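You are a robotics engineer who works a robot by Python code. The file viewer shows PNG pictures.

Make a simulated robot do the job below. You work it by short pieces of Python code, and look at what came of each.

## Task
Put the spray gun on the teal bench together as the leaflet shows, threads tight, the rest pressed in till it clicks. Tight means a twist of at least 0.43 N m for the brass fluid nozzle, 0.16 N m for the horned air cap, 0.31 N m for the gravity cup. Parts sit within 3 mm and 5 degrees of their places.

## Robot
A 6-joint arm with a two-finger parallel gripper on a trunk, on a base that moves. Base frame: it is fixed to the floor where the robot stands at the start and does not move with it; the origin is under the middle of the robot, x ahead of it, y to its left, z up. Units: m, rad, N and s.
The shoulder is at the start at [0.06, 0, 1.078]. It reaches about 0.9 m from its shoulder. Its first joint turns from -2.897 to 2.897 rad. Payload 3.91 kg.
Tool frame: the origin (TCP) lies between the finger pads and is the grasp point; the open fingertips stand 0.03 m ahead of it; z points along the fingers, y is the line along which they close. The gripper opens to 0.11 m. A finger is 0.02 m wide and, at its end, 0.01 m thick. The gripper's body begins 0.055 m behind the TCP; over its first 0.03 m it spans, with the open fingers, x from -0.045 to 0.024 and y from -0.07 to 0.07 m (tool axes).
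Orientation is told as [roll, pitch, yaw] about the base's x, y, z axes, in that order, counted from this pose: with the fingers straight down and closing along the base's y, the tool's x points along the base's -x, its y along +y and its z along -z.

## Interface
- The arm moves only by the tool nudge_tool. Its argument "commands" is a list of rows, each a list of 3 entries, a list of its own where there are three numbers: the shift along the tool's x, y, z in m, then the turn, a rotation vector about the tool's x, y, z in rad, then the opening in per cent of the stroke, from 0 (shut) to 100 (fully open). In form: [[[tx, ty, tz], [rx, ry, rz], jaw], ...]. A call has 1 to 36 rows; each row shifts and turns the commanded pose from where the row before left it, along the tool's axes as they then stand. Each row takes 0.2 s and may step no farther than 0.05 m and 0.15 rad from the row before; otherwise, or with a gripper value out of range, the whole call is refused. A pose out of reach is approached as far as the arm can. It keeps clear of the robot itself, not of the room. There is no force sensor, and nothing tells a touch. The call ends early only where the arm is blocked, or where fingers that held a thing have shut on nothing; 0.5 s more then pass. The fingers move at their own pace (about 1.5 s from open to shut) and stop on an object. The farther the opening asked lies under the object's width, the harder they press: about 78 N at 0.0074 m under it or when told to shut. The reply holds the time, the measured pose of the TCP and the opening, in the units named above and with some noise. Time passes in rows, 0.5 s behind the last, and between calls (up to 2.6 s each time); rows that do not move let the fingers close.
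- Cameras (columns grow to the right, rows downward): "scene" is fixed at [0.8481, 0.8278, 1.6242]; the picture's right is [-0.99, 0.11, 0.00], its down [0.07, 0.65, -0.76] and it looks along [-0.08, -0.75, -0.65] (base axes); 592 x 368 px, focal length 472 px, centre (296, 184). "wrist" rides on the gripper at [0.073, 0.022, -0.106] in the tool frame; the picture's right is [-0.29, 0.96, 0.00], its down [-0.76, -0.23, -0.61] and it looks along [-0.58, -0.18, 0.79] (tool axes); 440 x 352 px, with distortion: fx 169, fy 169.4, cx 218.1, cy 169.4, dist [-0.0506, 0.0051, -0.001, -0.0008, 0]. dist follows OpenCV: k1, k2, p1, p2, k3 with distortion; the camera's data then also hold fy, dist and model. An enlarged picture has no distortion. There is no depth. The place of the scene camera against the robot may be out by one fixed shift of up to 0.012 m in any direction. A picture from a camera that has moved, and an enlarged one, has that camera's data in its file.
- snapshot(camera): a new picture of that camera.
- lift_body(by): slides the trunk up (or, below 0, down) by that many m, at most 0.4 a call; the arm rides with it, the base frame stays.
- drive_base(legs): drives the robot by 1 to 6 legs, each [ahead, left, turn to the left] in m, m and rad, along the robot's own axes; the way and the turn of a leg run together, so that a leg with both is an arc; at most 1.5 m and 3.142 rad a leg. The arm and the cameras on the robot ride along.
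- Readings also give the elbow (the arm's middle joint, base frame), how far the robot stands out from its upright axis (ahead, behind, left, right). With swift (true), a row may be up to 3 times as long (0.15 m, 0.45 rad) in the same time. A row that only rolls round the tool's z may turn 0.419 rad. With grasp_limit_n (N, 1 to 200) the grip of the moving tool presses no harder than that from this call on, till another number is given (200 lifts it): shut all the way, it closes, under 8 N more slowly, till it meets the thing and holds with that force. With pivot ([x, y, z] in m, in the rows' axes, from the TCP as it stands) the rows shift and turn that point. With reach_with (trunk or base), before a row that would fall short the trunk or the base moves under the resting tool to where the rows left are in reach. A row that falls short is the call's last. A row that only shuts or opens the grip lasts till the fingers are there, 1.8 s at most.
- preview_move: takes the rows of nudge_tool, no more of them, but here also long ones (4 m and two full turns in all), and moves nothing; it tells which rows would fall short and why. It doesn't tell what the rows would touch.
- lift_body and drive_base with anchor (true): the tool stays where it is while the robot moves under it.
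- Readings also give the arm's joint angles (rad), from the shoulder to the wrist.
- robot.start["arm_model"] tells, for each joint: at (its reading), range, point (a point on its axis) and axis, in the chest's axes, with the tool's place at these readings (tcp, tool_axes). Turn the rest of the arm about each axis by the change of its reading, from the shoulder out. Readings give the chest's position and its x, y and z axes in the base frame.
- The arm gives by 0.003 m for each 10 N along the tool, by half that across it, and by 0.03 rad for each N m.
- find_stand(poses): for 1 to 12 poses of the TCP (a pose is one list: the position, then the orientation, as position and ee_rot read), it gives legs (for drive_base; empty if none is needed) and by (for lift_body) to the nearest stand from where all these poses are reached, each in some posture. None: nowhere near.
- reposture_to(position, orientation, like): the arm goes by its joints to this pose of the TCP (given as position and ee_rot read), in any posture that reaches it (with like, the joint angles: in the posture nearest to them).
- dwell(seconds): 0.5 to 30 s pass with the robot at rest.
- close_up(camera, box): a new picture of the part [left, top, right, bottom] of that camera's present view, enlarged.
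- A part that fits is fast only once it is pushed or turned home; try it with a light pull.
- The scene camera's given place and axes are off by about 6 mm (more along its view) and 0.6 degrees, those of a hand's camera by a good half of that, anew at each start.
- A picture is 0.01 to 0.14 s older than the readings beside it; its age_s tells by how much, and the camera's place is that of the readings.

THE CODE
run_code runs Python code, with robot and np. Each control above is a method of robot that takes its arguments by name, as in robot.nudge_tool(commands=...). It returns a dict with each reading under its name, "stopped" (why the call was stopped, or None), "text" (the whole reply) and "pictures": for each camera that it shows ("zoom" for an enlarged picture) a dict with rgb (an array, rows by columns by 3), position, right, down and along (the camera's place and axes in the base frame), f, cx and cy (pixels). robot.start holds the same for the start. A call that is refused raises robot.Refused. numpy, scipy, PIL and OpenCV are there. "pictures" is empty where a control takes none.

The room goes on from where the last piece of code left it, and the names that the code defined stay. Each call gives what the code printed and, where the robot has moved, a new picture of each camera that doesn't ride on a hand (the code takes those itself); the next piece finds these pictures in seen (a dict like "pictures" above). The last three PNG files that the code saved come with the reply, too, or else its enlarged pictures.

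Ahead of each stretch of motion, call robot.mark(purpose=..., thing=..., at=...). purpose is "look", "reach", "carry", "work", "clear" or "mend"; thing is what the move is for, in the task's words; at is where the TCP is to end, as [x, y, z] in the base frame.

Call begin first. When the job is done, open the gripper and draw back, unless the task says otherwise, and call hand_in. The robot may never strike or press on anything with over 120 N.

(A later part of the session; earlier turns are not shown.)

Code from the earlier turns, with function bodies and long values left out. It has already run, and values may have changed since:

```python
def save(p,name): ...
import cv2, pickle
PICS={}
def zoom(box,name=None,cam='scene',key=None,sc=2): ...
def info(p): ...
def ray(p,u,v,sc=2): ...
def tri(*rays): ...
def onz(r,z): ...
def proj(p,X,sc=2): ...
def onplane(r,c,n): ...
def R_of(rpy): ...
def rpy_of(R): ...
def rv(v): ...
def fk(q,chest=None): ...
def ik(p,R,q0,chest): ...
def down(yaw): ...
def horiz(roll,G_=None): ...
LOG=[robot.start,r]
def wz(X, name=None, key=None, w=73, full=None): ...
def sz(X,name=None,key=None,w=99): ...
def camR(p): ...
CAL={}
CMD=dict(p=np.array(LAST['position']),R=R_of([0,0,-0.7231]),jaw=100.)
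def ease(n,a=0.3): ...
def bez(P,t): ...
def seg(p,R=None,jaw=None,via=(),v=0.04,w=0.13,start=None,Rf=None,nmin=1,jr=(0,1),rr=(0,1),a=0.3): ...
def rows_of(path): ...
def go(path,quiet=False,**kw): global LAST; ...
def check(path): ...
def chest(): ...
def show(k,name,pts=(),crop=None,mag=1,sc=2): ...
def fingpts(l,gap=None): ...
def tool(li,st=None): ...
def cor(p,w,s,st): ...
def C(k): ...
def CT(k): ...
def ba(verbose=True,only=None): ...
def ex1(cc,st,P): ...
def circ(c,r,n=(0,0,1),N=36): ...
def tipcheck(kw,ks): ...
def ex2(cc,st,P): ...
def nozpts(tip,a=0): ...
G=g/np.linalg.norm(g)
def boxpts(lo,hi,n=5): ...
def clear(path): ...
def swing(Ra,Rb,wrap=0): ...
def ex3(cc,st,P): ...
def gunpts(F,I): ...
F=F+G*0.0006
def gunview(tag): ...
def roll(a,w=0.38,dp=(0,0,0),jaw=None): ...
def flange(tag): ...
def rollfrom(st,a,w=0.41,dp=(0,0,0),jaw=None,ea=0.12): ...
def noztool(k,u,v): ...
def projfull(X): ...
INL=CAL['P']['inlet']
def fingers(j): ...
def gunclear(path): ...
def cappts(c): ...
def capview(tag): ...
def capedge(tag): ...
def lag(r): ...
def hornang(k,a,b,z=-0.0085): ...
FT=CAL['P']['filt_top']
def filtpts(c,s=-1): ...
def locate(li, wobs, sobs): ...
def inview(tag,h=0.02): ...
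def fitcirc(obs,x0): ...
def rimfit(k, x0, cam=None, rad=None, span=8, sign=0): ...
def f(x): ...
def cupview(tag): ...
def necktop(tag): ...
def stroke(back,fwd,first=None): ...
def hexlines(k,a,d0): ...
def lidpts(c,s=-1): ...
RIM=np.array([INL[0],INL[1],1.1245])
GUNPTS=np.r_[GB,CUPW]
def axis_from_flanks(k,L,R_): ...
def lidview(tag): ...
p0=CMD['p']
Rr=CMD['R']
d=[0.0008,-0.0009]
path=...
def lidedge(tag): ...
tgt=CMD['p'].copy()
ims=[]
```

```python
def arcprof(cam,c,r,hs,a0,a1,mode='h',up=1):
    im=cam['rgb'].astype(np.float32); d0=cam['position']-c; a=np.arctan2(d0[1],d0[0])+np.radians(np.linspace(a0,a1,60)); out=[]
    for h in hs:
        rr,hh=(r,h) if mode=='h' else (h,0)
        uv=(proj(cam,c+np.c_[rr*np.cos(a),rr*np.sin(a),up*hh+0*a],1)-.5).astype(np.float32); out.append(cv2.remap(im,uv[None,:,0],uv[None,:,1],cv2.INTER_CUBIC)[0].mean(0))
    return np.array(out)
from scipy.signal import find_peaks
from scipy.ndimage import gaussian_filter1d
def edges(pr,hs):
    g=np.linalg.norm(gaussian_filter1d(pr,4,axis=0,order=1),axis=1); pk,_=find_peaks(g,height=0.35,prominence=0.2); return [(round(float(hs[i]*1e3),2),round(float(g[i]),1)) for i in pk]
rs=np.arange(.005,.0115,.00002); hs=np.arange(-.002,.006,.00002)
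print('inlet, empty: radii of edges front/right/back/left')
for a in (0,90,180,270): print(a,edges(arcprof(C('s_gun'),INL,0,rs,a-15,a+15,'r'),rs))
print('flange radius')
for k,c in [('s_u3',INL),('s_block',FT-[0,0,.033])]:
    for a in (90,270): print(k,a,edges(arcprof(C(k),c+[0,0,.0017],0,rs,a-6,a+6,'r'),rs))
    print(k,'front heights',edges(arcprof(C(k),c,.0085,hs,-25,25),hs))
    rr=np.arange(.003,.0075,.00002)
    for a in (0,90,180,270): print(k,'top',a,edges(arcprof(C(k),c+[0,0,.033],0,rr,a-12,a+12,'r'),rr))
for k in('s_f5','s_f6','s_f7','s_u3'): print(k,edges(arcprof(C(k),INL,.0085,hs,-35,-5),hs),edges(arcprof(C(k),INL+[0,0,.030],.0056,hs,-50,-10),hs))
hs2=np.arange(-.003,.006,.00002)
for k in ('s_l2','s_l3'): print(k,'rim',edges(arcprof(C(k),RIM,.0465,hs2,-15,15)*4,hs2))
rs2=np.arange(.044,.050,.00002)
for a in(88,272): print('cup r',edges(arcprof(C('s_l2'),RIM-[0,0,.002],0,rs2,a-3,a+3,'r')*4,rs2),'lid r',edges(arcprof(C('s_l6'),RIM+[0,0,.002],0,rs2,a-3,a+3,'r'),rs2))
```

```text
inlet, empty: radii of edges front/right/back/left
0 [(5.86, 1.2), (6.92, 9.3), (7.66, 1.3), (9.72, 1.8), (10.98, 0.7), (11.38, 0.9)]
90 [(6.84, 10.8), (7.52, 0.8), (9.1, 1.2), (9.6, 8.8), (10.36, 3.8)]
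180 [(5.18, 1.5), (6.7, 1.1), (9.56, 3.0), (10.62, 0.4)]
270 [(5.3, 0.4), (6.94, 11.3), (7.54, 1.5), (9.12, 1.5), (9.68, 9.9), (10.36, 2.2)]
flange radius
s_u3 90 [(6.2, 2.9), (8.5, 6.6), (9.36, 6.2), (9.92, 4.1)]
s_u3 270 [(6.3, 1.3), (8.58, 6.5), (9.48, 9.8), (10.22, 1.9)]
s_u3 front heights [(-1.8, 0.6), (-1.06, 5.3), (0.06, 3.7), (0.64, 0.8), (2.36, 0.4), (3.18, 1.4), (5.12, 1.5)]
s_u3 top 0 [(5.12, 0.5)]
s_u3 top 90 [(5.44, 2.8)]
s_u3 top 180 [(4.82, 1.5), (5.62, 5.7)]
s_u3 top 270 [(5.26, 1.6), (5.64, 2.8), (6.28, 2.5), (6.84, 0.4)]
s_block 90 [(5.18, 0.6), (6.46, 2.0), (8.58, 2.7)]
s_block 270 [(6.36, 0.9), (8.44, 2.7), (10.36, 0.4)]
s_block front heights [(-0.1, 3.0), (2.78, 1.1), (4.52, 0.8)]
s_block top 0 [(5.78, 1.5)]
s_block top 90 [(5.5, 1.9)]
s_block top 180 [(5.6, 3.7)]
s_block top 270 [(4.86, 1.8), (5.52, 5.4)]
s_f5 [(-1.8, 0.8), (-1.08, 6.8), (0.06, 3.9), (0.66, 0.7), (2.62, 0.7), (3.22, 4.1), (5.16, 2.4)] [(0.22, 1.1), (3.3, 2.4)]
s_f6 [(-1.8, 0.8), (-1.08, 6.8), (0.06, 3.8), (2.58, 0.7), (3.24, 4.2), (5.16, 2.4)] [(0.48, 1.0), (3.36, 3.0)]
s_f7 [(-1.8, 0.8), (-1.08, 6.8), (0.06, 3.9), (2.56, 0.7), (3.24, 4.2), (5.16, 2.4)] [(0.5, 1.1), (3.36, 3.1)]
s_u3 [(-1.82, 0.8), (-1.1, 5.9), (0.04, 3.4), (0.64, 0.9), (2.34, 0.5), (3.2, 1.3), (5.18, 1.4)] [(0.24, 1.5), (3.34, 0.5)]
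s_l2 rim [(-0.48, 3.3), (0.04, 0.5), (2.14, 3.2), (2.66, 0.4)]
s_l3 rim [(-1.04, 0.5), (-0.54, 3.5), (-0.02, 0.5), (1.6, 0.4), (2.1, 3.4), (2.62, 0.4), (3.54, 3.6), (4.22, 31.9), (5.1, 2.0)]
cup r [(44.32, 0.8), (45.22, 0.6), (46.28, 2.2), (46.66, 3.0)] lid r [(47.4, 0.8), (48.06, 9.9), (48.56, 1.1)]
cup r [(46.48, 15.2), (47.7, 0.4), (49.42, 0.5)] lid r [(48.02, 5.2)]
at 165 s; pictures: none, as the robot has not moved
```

```python
PT=CAL['P']['plug_top']; print(PT)
KN=RIM+[0,0,0.022]
GUNPTS=np.r_[GUNPTS,circ(KN,.014),circ(RIM+[0,0,.004],.048),circ(RIM+[0,0,.004],.035)]
p0=CMD['p'].copy(); Ra=CMD['R'].copy(); YP=np.radians(40)
grasp=np.array([PT[0],PT[1],0.8545])
back=[(p0,Ra,40.)]+[(p0+[0,0,d],Ra,40.) for d in (0.006,0.02)]
rest=seg(grasp,down(YP),29,via=[p0+[0,0,0.06],np.r_[PT[:2]+[0.04,0.04],1.25],grasp+[0,0,0.22],grasp+[0,0,0.09]],start=back[-1],v=0.042,a=0.28,rr=(0.0,0.8),jr=(0.2,0.6))
path=back+rest[1:]
o=check(path); m=clear(path); gc=gunclear(path); pv=robot.preview_move(commands=rows_of(path))['text']; print(pv); print(np.array([x[0]-grasp for x in path[-6:]]))
def plugpts(c,s=-1): return np.r_[circ(c,.0065,N=16),circ(c+[0,0,s*.0018],.008,N=20),circ(c+[0,0,s*.0135],.008,N=20)]
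if pv.startswith('every') and m>0.03 and gc>30:
    robot.mark(purpose='reach',thing='red vent plug',at=grasp.tolist())
    go(path)
    wz(PT,None,'w_p1',80); sz(PT,'b.png','s_p1'); sz(RIM+[0,0,.005],None,'s_l7'); print(lidedge('l7'))
    show('s_l7','c.png',[proj(C('s_l7'),circ(KN,.005,N=12))])
    t,Rt=tool(len(LOG)-1); print(Rt.T@(PT-t))
    show('w_p1','a.png',[proj(CT('w_p1'),plugpts(np.array([0,0,0.02]),1))])
```

```text
[ 0.6495 -0.1898  0.8339]
23 rows; qmin [-0.1015  0.5873  0.      0.8332  0.0002  1.0593 -1.995   0.    ] 
 qmax [ 0.574   1.1611  0.      0.9626  0.0006  1.696  -0.3593  0.    ] 
 end [ 0.574   1.1611  0.      0.9208  0.0006  1.0593 -1.995   0.    ]
{'bench': 0.108, 'leaflet': 0.048}
hand [72, 78, 92, 102, 109, 113, 116, 121, 134, 144, 162, 184, 208, 230, 250, 266, 276, 277, 277, 278, 278, 278, 278] 
fingers [5, 9, 9, 17, 24, 29, 46, 61, 90, 125, 161, 198, 230, 259, 279, 291, 302, 308, 310, 311, 311, 312, 312]
every row is in reach
[[0.0022 0.0023 0.0861]
 [0.0006 0.0006 0.0551]
 [0.0001 0.0001 0.031 ]
 [0.     0.     0.0138]
 [0.     0.     0.0034]
 [0.     0.     0.    ]]
t 170.4 stop None pos [0.6512, -0.1905, 0.8552] err_tool mm [-0.9 -1.7 -0.7] rot mrad [ 3.   4.  -0.9] gap 0.0335 q [0.569, 1.159, 0.0, 0.925, -0.003, 1.054, -1.99] trunk [-0.518, 0.072]
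[0.0, -0.14, -0.18]
[0.0008 0.0017 0.0213]
at 170 s; pictures: scene, b.png, c.png, a.png
```

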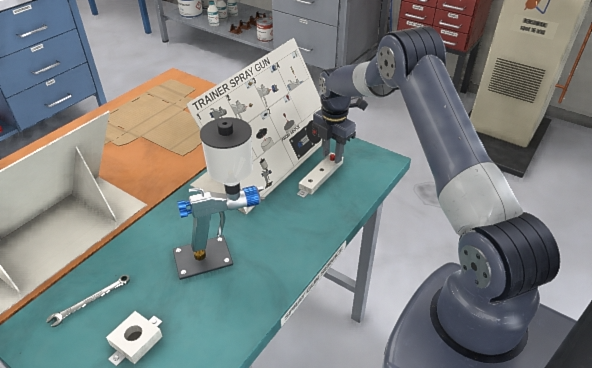

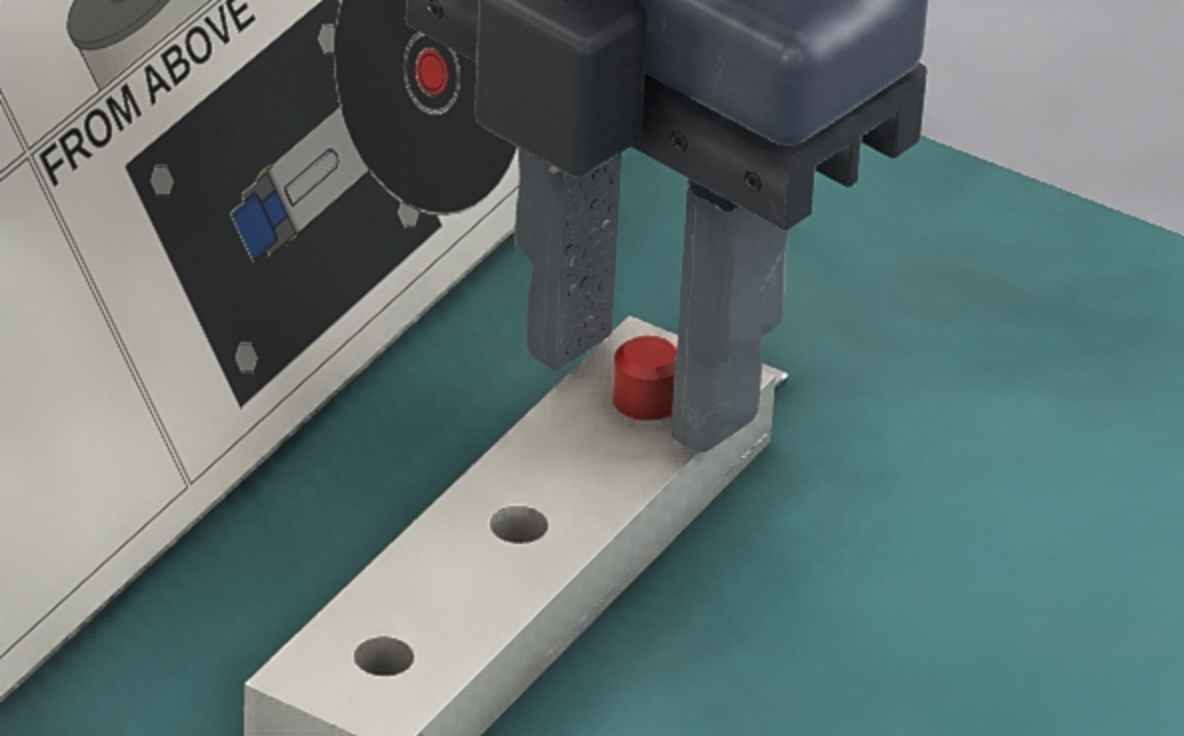

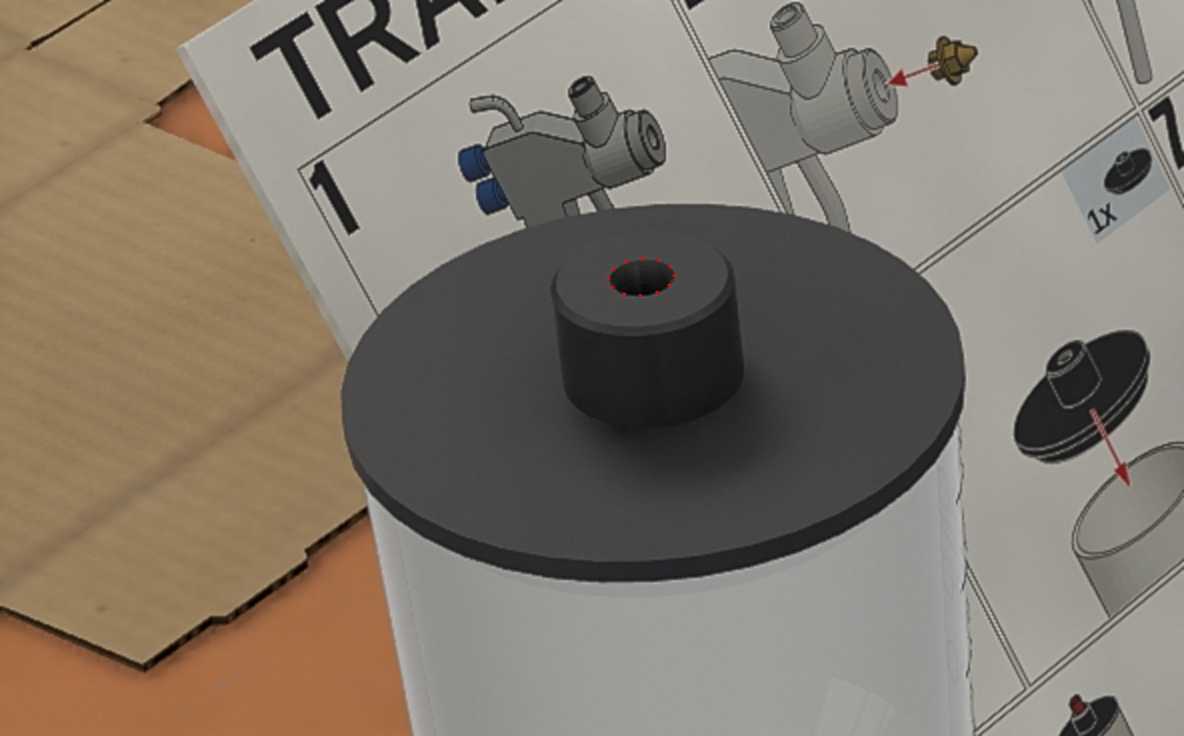

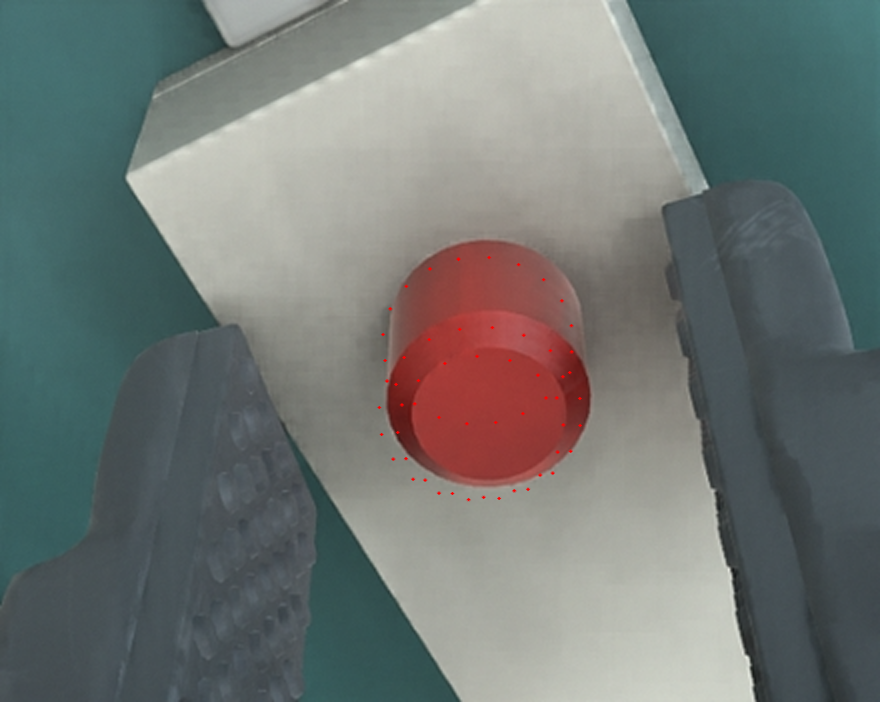

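```python
Ra=CMD['R'].copy(); p0=CMD['p']+Ra@[0.0006,0.0006,0]; Rb=down(np.radians(60))
pre=KN+[-0.0008,-0.0018,0.060]
up=[(p0+[0,0,h],Ra,0.) for h in (0.004,0.013,0.027,0.046)]
rest=seg(pre,Rb,0,via=[p0+[0,0.0,0.3],pre+[-0.08,-0.08,0.06]],start=up[-1],v=0.042,a=0.3)
path=up+rest[2:]
o=check(path); m=clear(path); gc=gunclear([(p,R,14) for p,R,j in path]); pv=robot.preview_move(commands=rows_of(path))['text']; print(pv,[round(float(np.linalg.norm(x[0])),3) for x in rows_of(path)])
if pv.startswith('every') and gc>20 and m>0.02:
    r=go([(p0,Ra,22.),(p0,Ra,0.)],grasp_limit_n=70)
    if 0.012<r['finger_gap']<0.017:
        robot.mark(purpose='carry',thing='red vent plug',at=pre.tolist())
        go(path)
        def plugview(tag):
            wz(KN+[0,0,.018],None,'w_'+tag,80); sz(KN+[0,0,.005],None,'s_'+tag)
            t,Rt=tool(len(LOG)-1); print('TCP from knob',np.round((t-KN)*1e3,1))
            show('w_'+tag,'a.png',[proj(C('w_'+tag),KN+np.outer(np.linspace(0,.04,5),[0,0,1]))])
            show('s_'+tag,'b.png',[proj(C('s_'+tag),KN+np.outer(np.linspace(0,.04,9),[0,0,1]))],crop=[480,140,820,480],mag=3)
        plugview('p2')
```

```text
22 rows; qmin [-0.102   0.582   0.      0.8191 -0.0007  1.0648 -2.0397  0.    ] 
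 qmax [ 0.5753  1.1526  0.      0.9238 -0.0001  1.7395 -1.6679  0.    ] 
 end [-0.102   0.5975  0.      0.8429 -0.0007  1.7003 -1.6679  0.    ]
{'bench': 0.112, 'leaflet': 0.051}
hand [279, 279, 279, 279, 279, 279, 276, 266, 249, 229, 208, 190, 174, 161, 154, 145, 138, 131, 126, 121, 117, 115] 
fingers [314, 313, 313, 313, 312, 309, 304, 294, 283, 262, 236, 206, 174, 142, 112, 85, 68, 53, 41, 36, 32, 30]
every row is in reach [0.004, 0.009, 0.014, 0.019, 0.03, 0.024, 0.03, 0.037, 0.04, 0.04, 0.04, 0.04, 0.04, 0.04, 0.04, 0.04, 0.037, 0.03, 0.024, 0.017, 0.01, 0.003]
t 171.8 stop None pos [0.6507, -0.1906, 0.854] err_tool mm [-1.  -2.   0.5] rot mrad [ 2.  -4.  -1.9] gap 0.0144 q [0.574, 1.161, 0.0, 0.922, 0.005, 1.056, -1.998] trunk [-0.518, 0.072]
t 177.1 stop None pos [0.9077, 0.0892, 1.2027] err_tool mm [-1.9  1.   1.3] rot mrad [4.  5.  1.2] gap 0.0144 q [-0.106, 0.588, 0.0, 0.859, -0.005, 1.688, -1.665] trunk [-0.518, 0.072]
TCP from knob [-0.7  0.4 58.7]
at 177 s; pictures: scene, a.png, b.png
```

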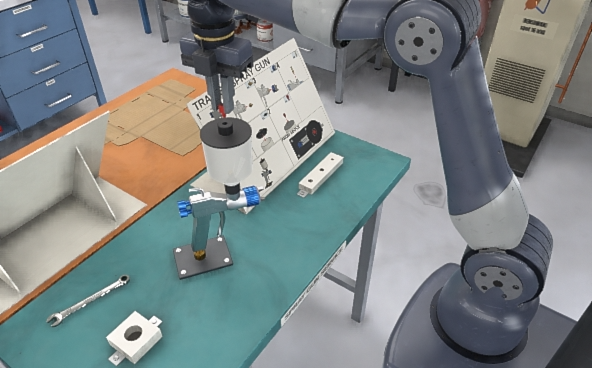

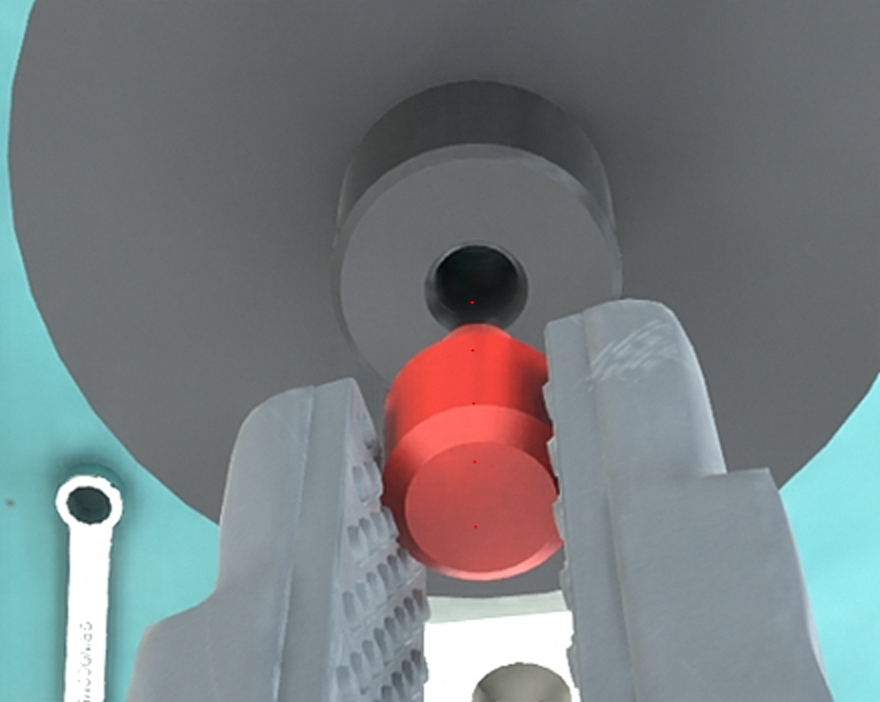

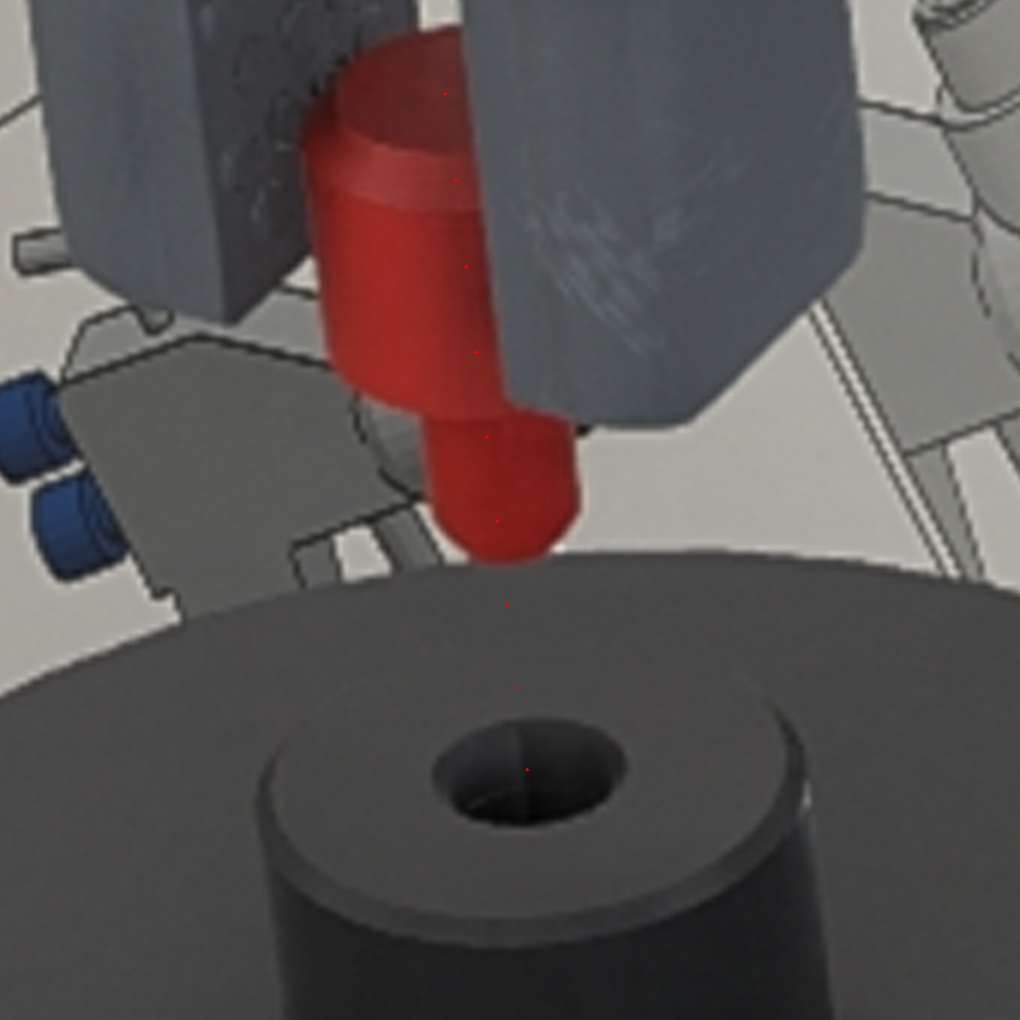

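```python
a=tri(ray(C('w_p2'),477,287),ray(C('s_p2'),480+530/3,140+772/3))[0]; b=tri(ray(C('w_p2'),480,505),ray(C('s_p2'),480+461/3,140+88/3))[0]; print(a-b)
d=(a-b)[:2]
if np.linalg.norm(d)<0.0016:
    p0=CMD['p']; Rr=CMD['R']; H=(b-a)[2]-0.0135+0.008
    path=[(p0+[d[0]*min(1,s*4)*0.8,d[1]*min(1,s*4)*0.8,-H*s],Rr,0.) for s in ease(10,0.2)]
    robot.mark(purpose='work',thing='red vent plug',at=path[-1][0].tolist())
    go(path); plugview('p3')
    show('s_p3','b.png',[proj(C('s_p3'),np.r_[circ(KN,.008),circ(KN+[0,0,.014],.006,N=16)])],crop=[500,240,780,480],mag=4)
```

```text
[ 0.0004  0.0004 -0.0403]
t 179.3 stop None pos [0.9078, 0.0895, 1.1775] err_tool mm [-1.8  1.2 -8.3] rot mrad [12.   5.   0.2] gap 0.0144 q [-0.108, 0.588, 0.0, 0.939, -0.005, 1.602, -1.663] trunk [-0.518, 0.072]
TCP from knob [-0.6  0.7 33.5]
at 179 s; pictures: scene, a.png, b.png
```

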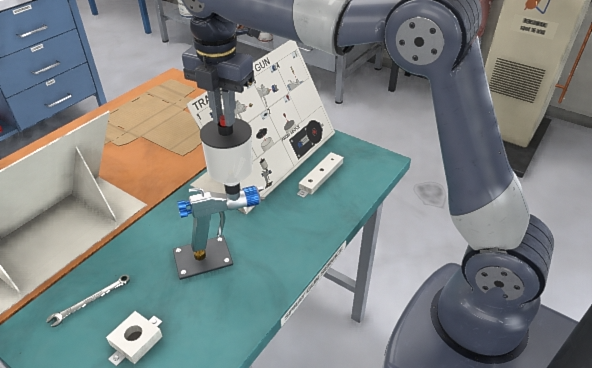

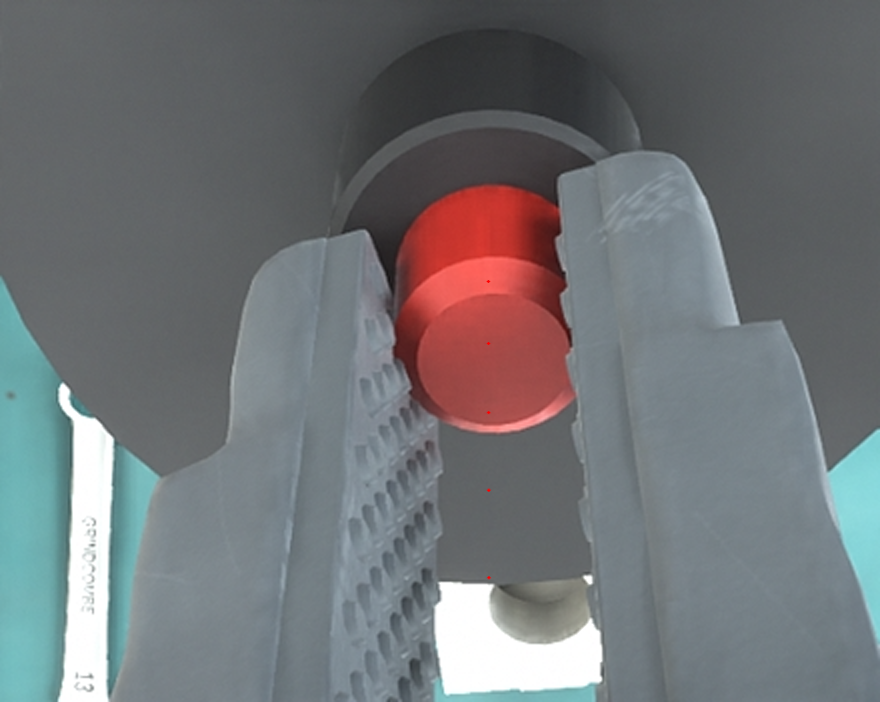

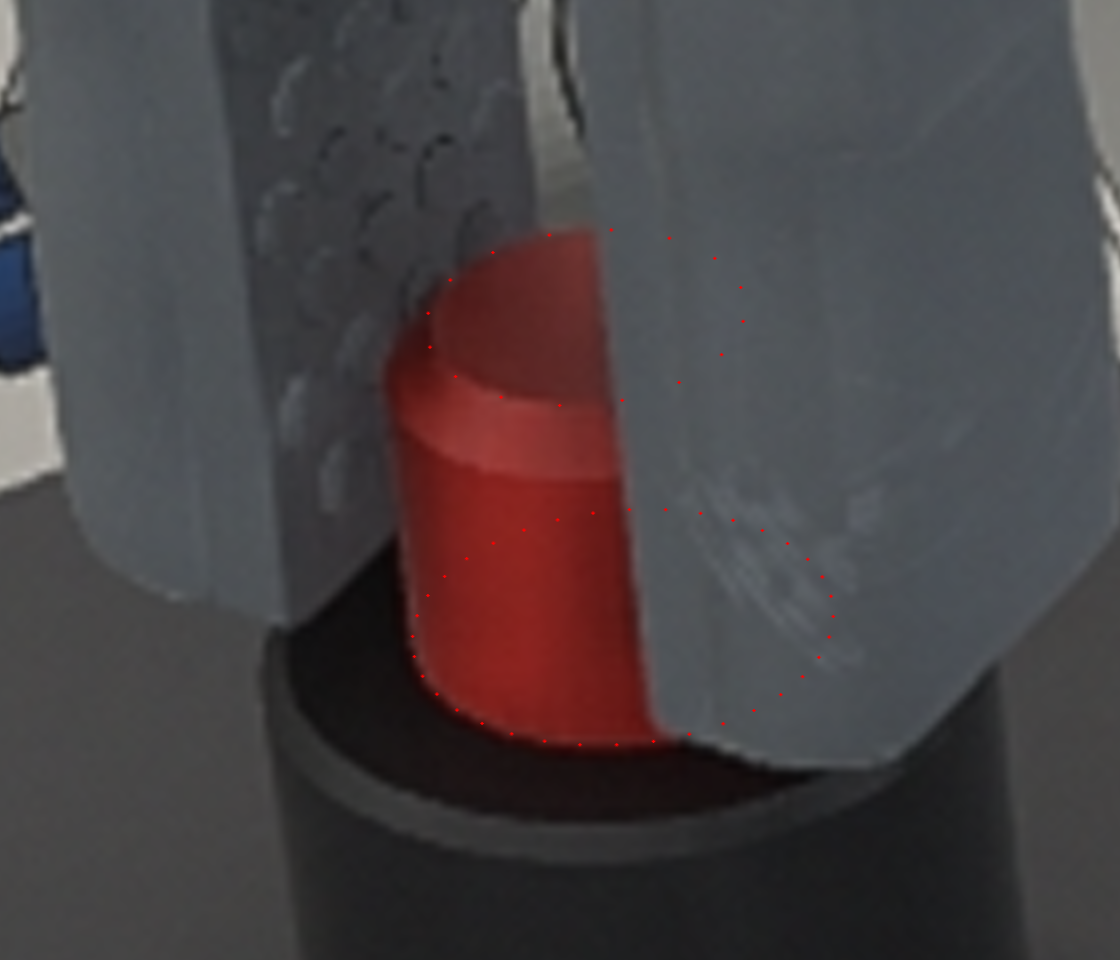

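```python
hs=np.arange(-.002,.004,.00002)
def plugedge(k): return max(edges(arcprof(C(k),KN,.008,hs,-45,0),hs),key=lambda e:e[1])
e0=plugedge('s_p3')
tgt=CMD['p'].copy(); tgt[2]=1.1775+0.0038
robot.mark(purpose='work',thing='red vent plug',at=tgt.tolist())
go(seg(tgt,v=0.006)); plugview('p4'); e1=plugedge('s_p4'); print(e0,e1,lidedge('p4'))
show('s_p4','b.png',[proj(C('s_p4'),np.r_[circ(KN,.008),circ(KN+[0,0,.014],.006,N=16)])],crop=[440,240,780,480],mag=3)
if abs(e1[0]-e0[0])<0.35:
    robot.mark(purpose='clear',thing='red vent plug',at=tgt.tolist())
    go([(CMD['p'],CMD['R'],30.)]); sz(KN+[0,0,.005],None,'s_p5'); print(plugedge('s_p5'))
    show('s_p5','c.png',crop=[440,240,780,480],mag=3)
```

```text
t 180.2 stop None pos [0.9082, 0.0892, 1.1776] err_tool mm [-1.7  0.7  3.7] rot mrad [1.  4.  0.2] gap 0.0144 q [-0.108, 0.593, 0.0, 0.929, -0.005, 1.62, -1.662] trunk [-0.518, 0.072]
TCP from knob [-0.2  0.4 33.6]
(-0.06, 2.8) (0.02, 2.9) [-0.02, -0.12, -0.08]
t 180.8 stop None pos [0.9089, 0.0893, 1.1789] err_tool mm [-2.2  0.2  2.4] rot mrad [3.  4.  0.2] gap 0.0334 q [-0.108, 0.592, 0.0, 0.923, -0.005, 1.621, -1.662] trunk [-0.518, 0.072]
(1.08, 3.3)
at 181 s; pictures: scene, a.png, b.png, c.png
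```

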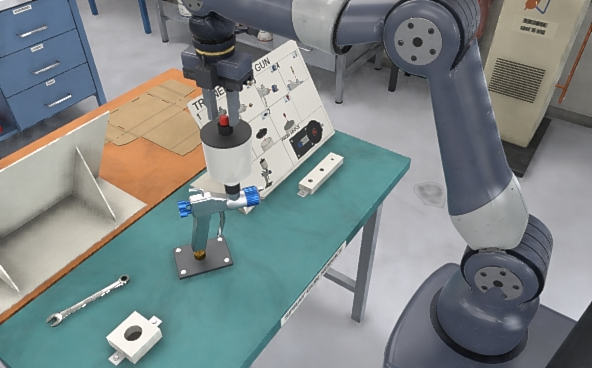

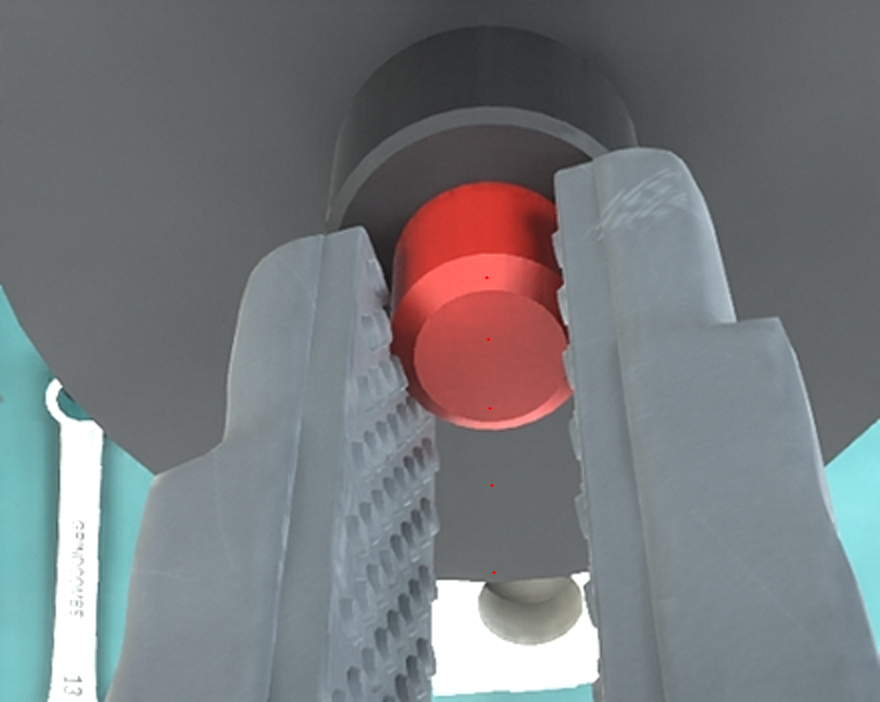

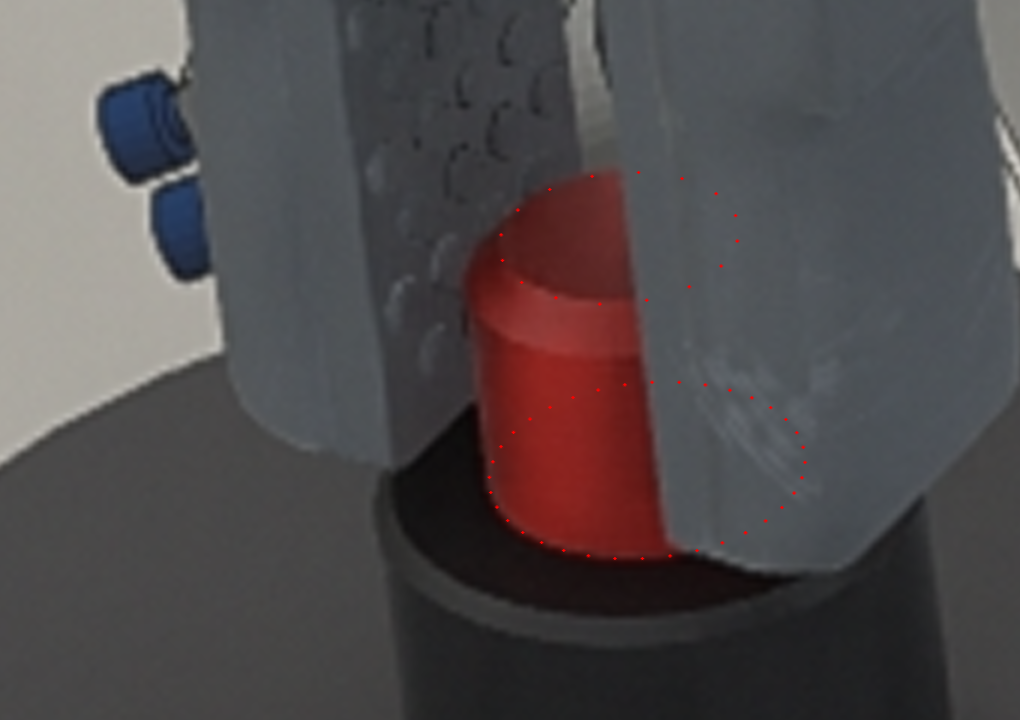

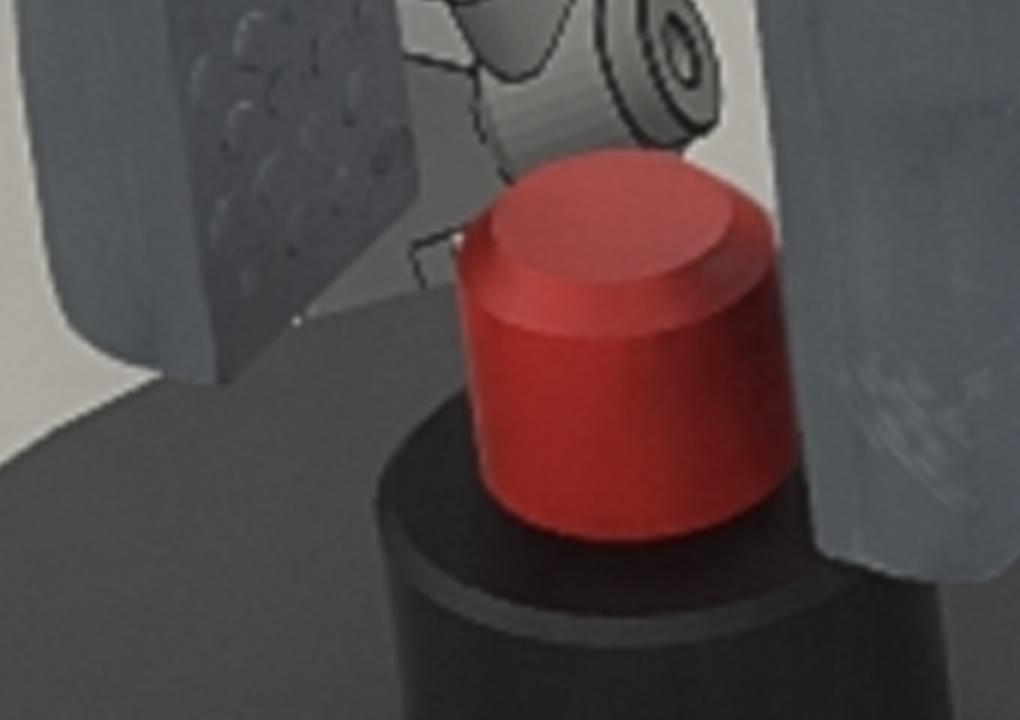

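```python
p0=CMD['p'].copy(); Rr=CMD['R']
path=[(p0,Rr,0.)]+[(p0+[0,0,h],Rr,0.) for h in (0.003,0.008,0.013,0.016)]
robot.mark(purpose='mend',thing='red vent plug',at=path[-1][0].tolist())
go(path); plugview('p6')
```

```text
t 182.9 stop None pos [0.9078, 0.09, 1.1952] err_tool mm [-2.2  1.5  2.1] rot mrad [-1.   8.   0.2] gap 0.0139 q [-0.108, 0.593, 0.0, 0.874, -0.007, 1.674, -1.663] trunk [-0.518, 0.072]
TCP from knob [-0.6  1.2 51.2]
at 183 s; pictures: scene, a.png, b.png
```

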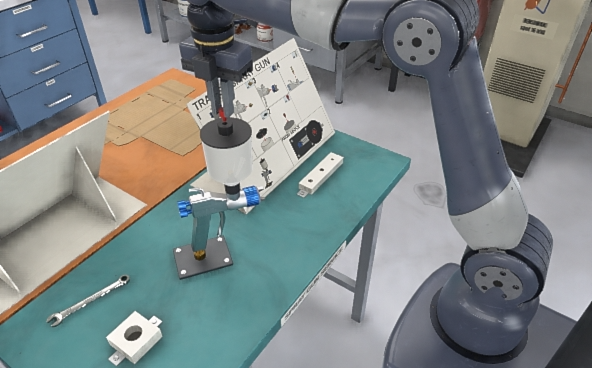

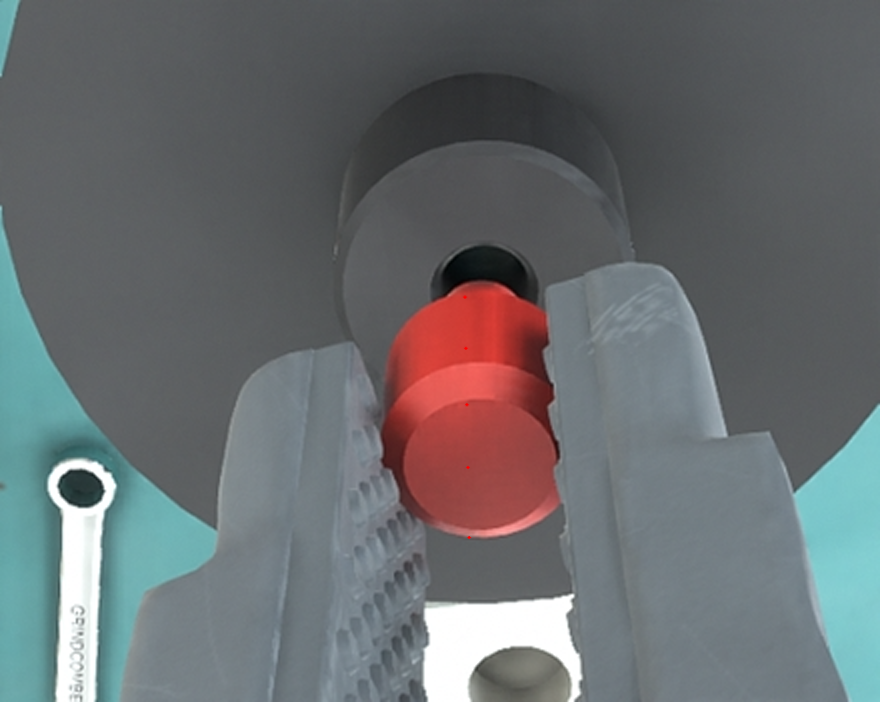

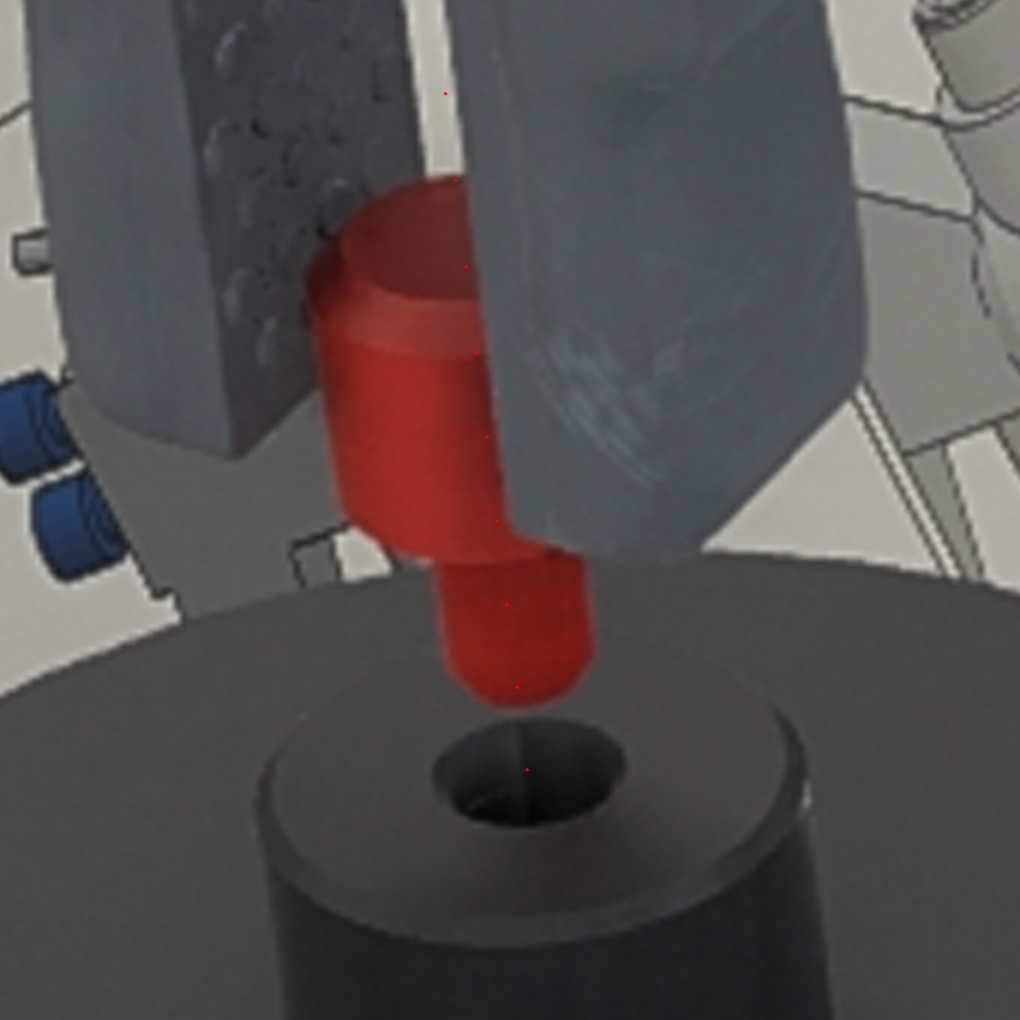

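```python
tgt=CMD['p'].copy(); tgt[2]=1.1675
robot.mark(purpose='mend',thing='red vent plug',at=tgt.tolist())
r=go(seg(tgt,v=0.0045,a=0.2)); plugview('p7'); e0=plugedge('s_p7'); print(e0)
zs=r['position'][2]
if e0[0]<0.25:
    tgt=CMD['p'].copy(); tgt[2]=zs+0.0029
    robot.mark(purpose='work',thing='red vent plug',at=tgt.tolist())
    path=seg(tgt,v=0.005); go(path+[path[-1]]*3); plugview('p8'); print(plugedge('s_p8'))
    show('s_p8','b.png',[proj(C('s_p8'),np.r_[circ(KN,.008),circ(KN+[0,0,.014],.006,N=16)])],crop=[440,240,780,480],mag=3)
```

```text
t 184.9 stop None pos [0.9086, 0.0906, 1.1782] err_tool mm [ -3.1   1.1 -10.7] rot mrad [14.   4.   1.2] gap 0.0139 q [-0.108, 0.588, 0.0, 0.937, -0.003, 1.602, -1.663] trunk [-0.518, 0.072]
TCP from knob [ 0.2  1.8 34.2]
(-0.1, 2.9)
t 186.4 stop None pos [0.9091, 0.0903, 1.1783] err_tool mm [-3.1  0.5  2.8] rot mrad [-2.   4.   0.2] gap 0.0139 q [-0.108, 0.593, 0.0, 0.925, -0.003, 1.623, -1.663] trunk [-0.518, 0.072]
TCP from knob [ 0.7  1.5 34.3]
(-0.08, 3.1)
at 186 s; pictures: scene, a.png, b.png
```

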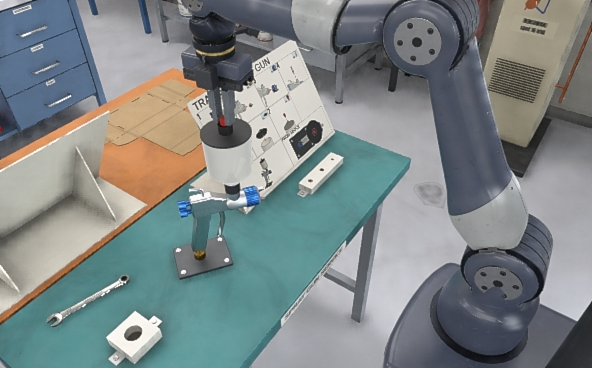

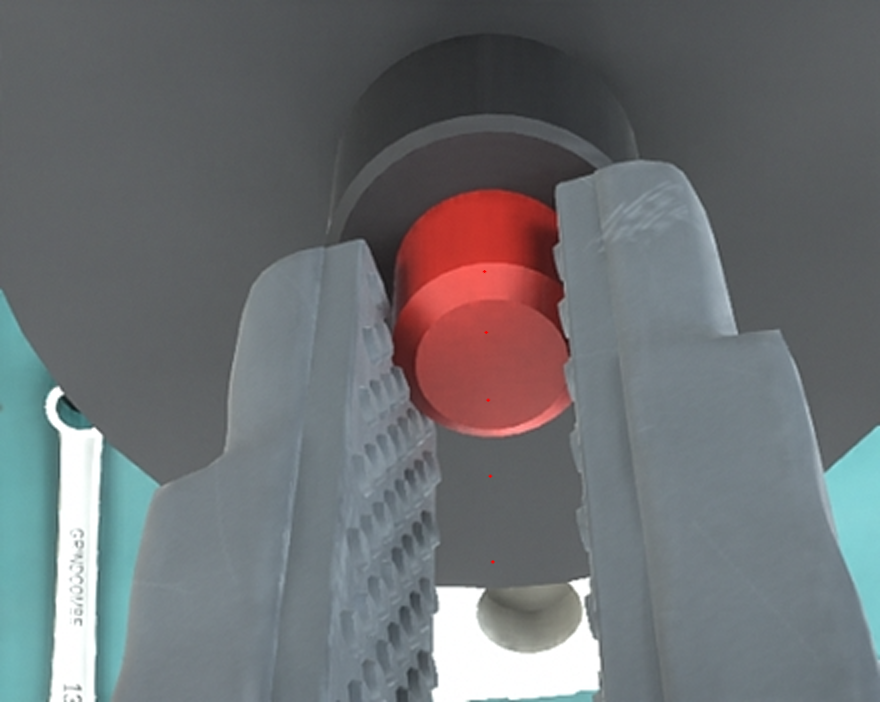

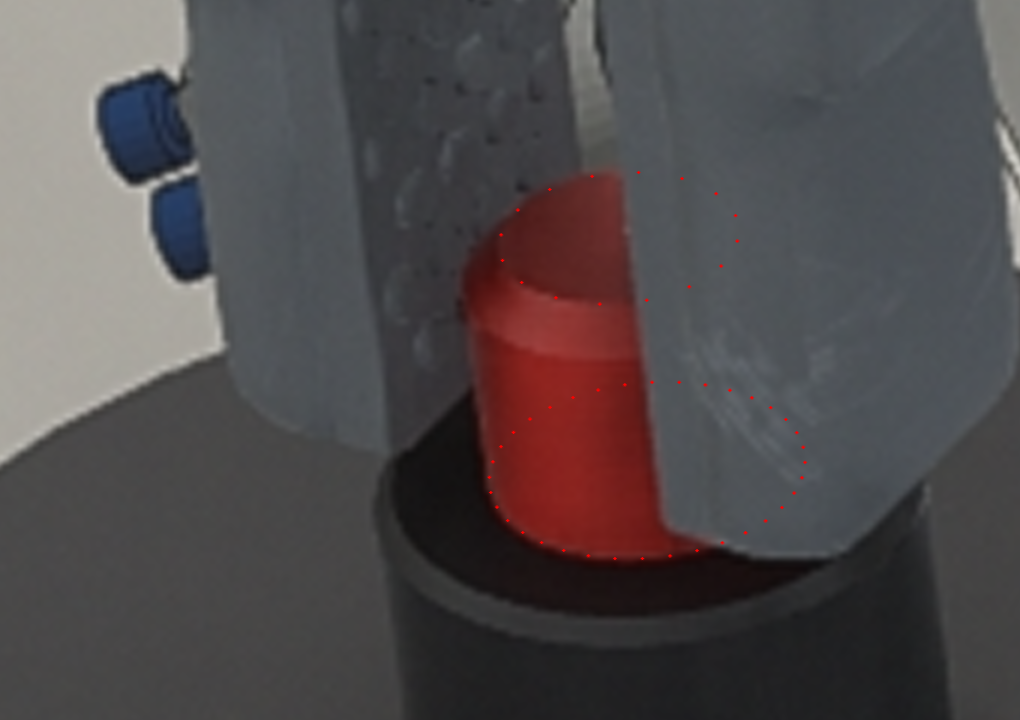

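```python
p1=CMD['p']+[0.0002,0.0006,-0.003]
robot.mark(purpose='clear',thing='red vent plug',at=p1.tolist())
go([(p1,CMD['R'],0.),(p1,CMD['R'],0.),(p1,CMD['R'],34.)])
sz(KN+[0,0,.005],None,'s_p9'); print(plugedge('s_p9'),lidedge('p9')); wz(KN+[0,0,.01],'a.png','w_p9',80)
show('s_p9','b.png',[proj(C('s_p9'),np.r_[circ(KN,.008),circ(KN+[0,0,.014],.006,N=16)])],crop=[480,240,820,480],mag=3)
```

```text
t 187.5 stop None pos [0.9089, 0.0903, 1.1765] err_tool mm [-2.4  0.5  1.6] rot mrad [-2.   4.   0.2] gap 0.0374 q [-0.108, 0.595, 0.0, 0.929, -0.003, 1.618, -1.662] trunk [-0.518, 0.072]
(0.02, 3.0) [0.02, -0.14, -0.16]
at 188 s; pictures: scene, a.png, b.png
```

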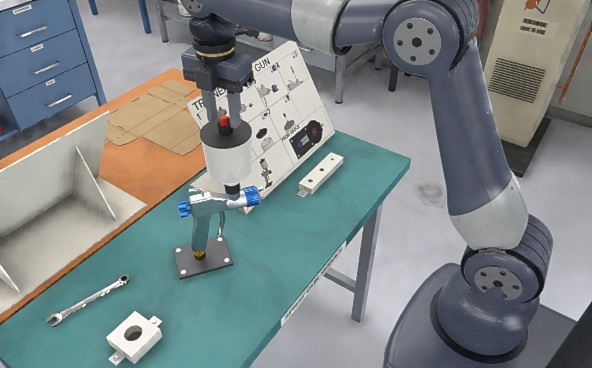

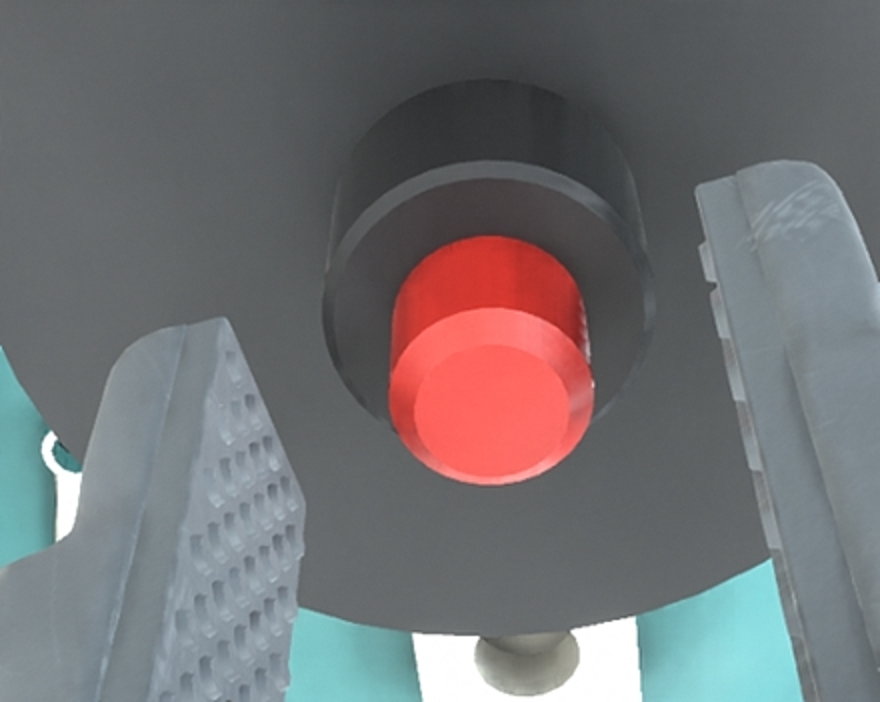

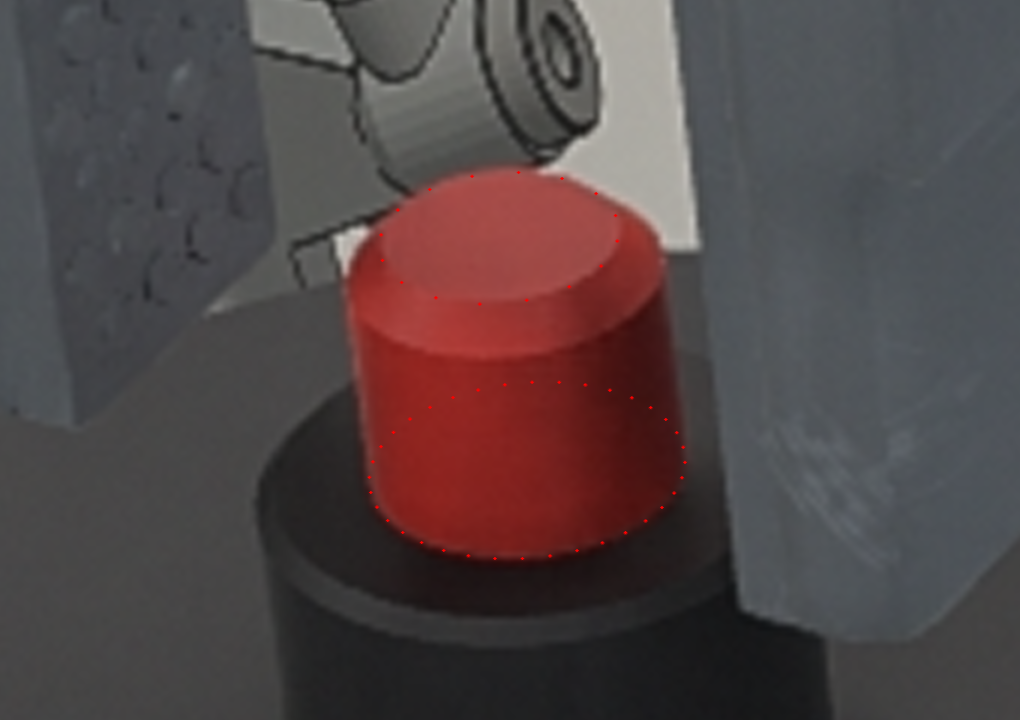

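```python
p0=CMD['p'].copy(); end=p0+[-0.15,0.10,0.075]
path=seg(end,None,100,via=[p0+[0,0,0.075],p0+[-0.02,0.013,0.075]],v=0.035,a=0.35,jr=(0,0.5))
check(path); gc=gunclear(path); pv=robot.preview_move(commands=rows_of(path))['text']; print(pv); print(np.array([x[0]-p0 for x in path[:5]]))
if pv.startswith('every'):
    robot.mark(purpose='clear',thing='spray gun',at=end.tolist())
    go(path)
    sz(KN+[0,0,.005],None,'s_e1'); sz(F+G*0.012,'b.png','s_e2'); sz(INL+[0,0,.005],None,'s_e3')
    print('plug',plugedge('s_e1'),'lid',lidedge('e1'),'cap',capedge('e2'),'cup',necktop('e3'))
    zoom([90,105,380,285],'a.png')
    u,v=proj(C('s_e3'),INL+[0,0,.033]).astype(int)
    im=cv2.resize(PICS['s_e3']['rgb'].astype(np.float32),None,fx=8,fy=8,interpolation=cv2.INTER_CUBIC); y=cv2.GaussianBlur(im[...,0]-im[...,2],(0,0),4)[(v-60)*4:(v+100)*4,(u-80)*4:(u+80)*4]
    y=np.clip((y-np.median(y))*14+90,0,255).astype(np.uint8); y=cv2.cvtColor(y,cv2.COLOR_GRAY2BGR)
    for a,b in (proj(C('s_e3'),circ(INL+[0,0,.033],.0056,N=20))-[u-80,v-60])*4: cv2.circle(y,(int(a),int(b)),2,(0,0,255),-1)
    cv2.imwrite('c.png',y)
```

```text
10 rows; qmin [-0.1035  0.0817  0.      0.816   0.0002  1.6377 -1.683   0.    ] 
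 qmax [-0.0867  0.5967  0.      1.3544  0.0002  1.7734 -1.6663  0.    ] 
 end [-0.0867  0.0817  0.      1.3544  0.0002  1.7047 -1.683   0.    ]
hand [94, 109, 133, 155, 162, 164, 170, 179, 185, 188] 
fingers [11, 26, 50, 70, 77, 80, 95, 106, 113, 116]
every row is in reach
[[-0.      0.      0.005 ]
 [-0.0007  0.0004  0.0198]
 [-0.0054  0.0035  0.0439]
 [-0.0267  0.0177  0.0658]
 [-0.0551  0.0366  0.0724]]
t 190.4 stop None pos [0.7589, 0.1913, 1.2503] err_tool mm [-3.3  1.   2.8] rot mrad [-0.   6.   0.2] gap 0.1098 q [-0.096, 0.077, 0.0, 1.367, -0.005, 1.696, -1.676] trunk [-0.518, 0.072]
plug (0.0, 2.3) lid [0.02, -0.14, -0.16] cap -12.0 cup 9.65
at 190 s; pictures: scene, b.png, a.png, c.png
```

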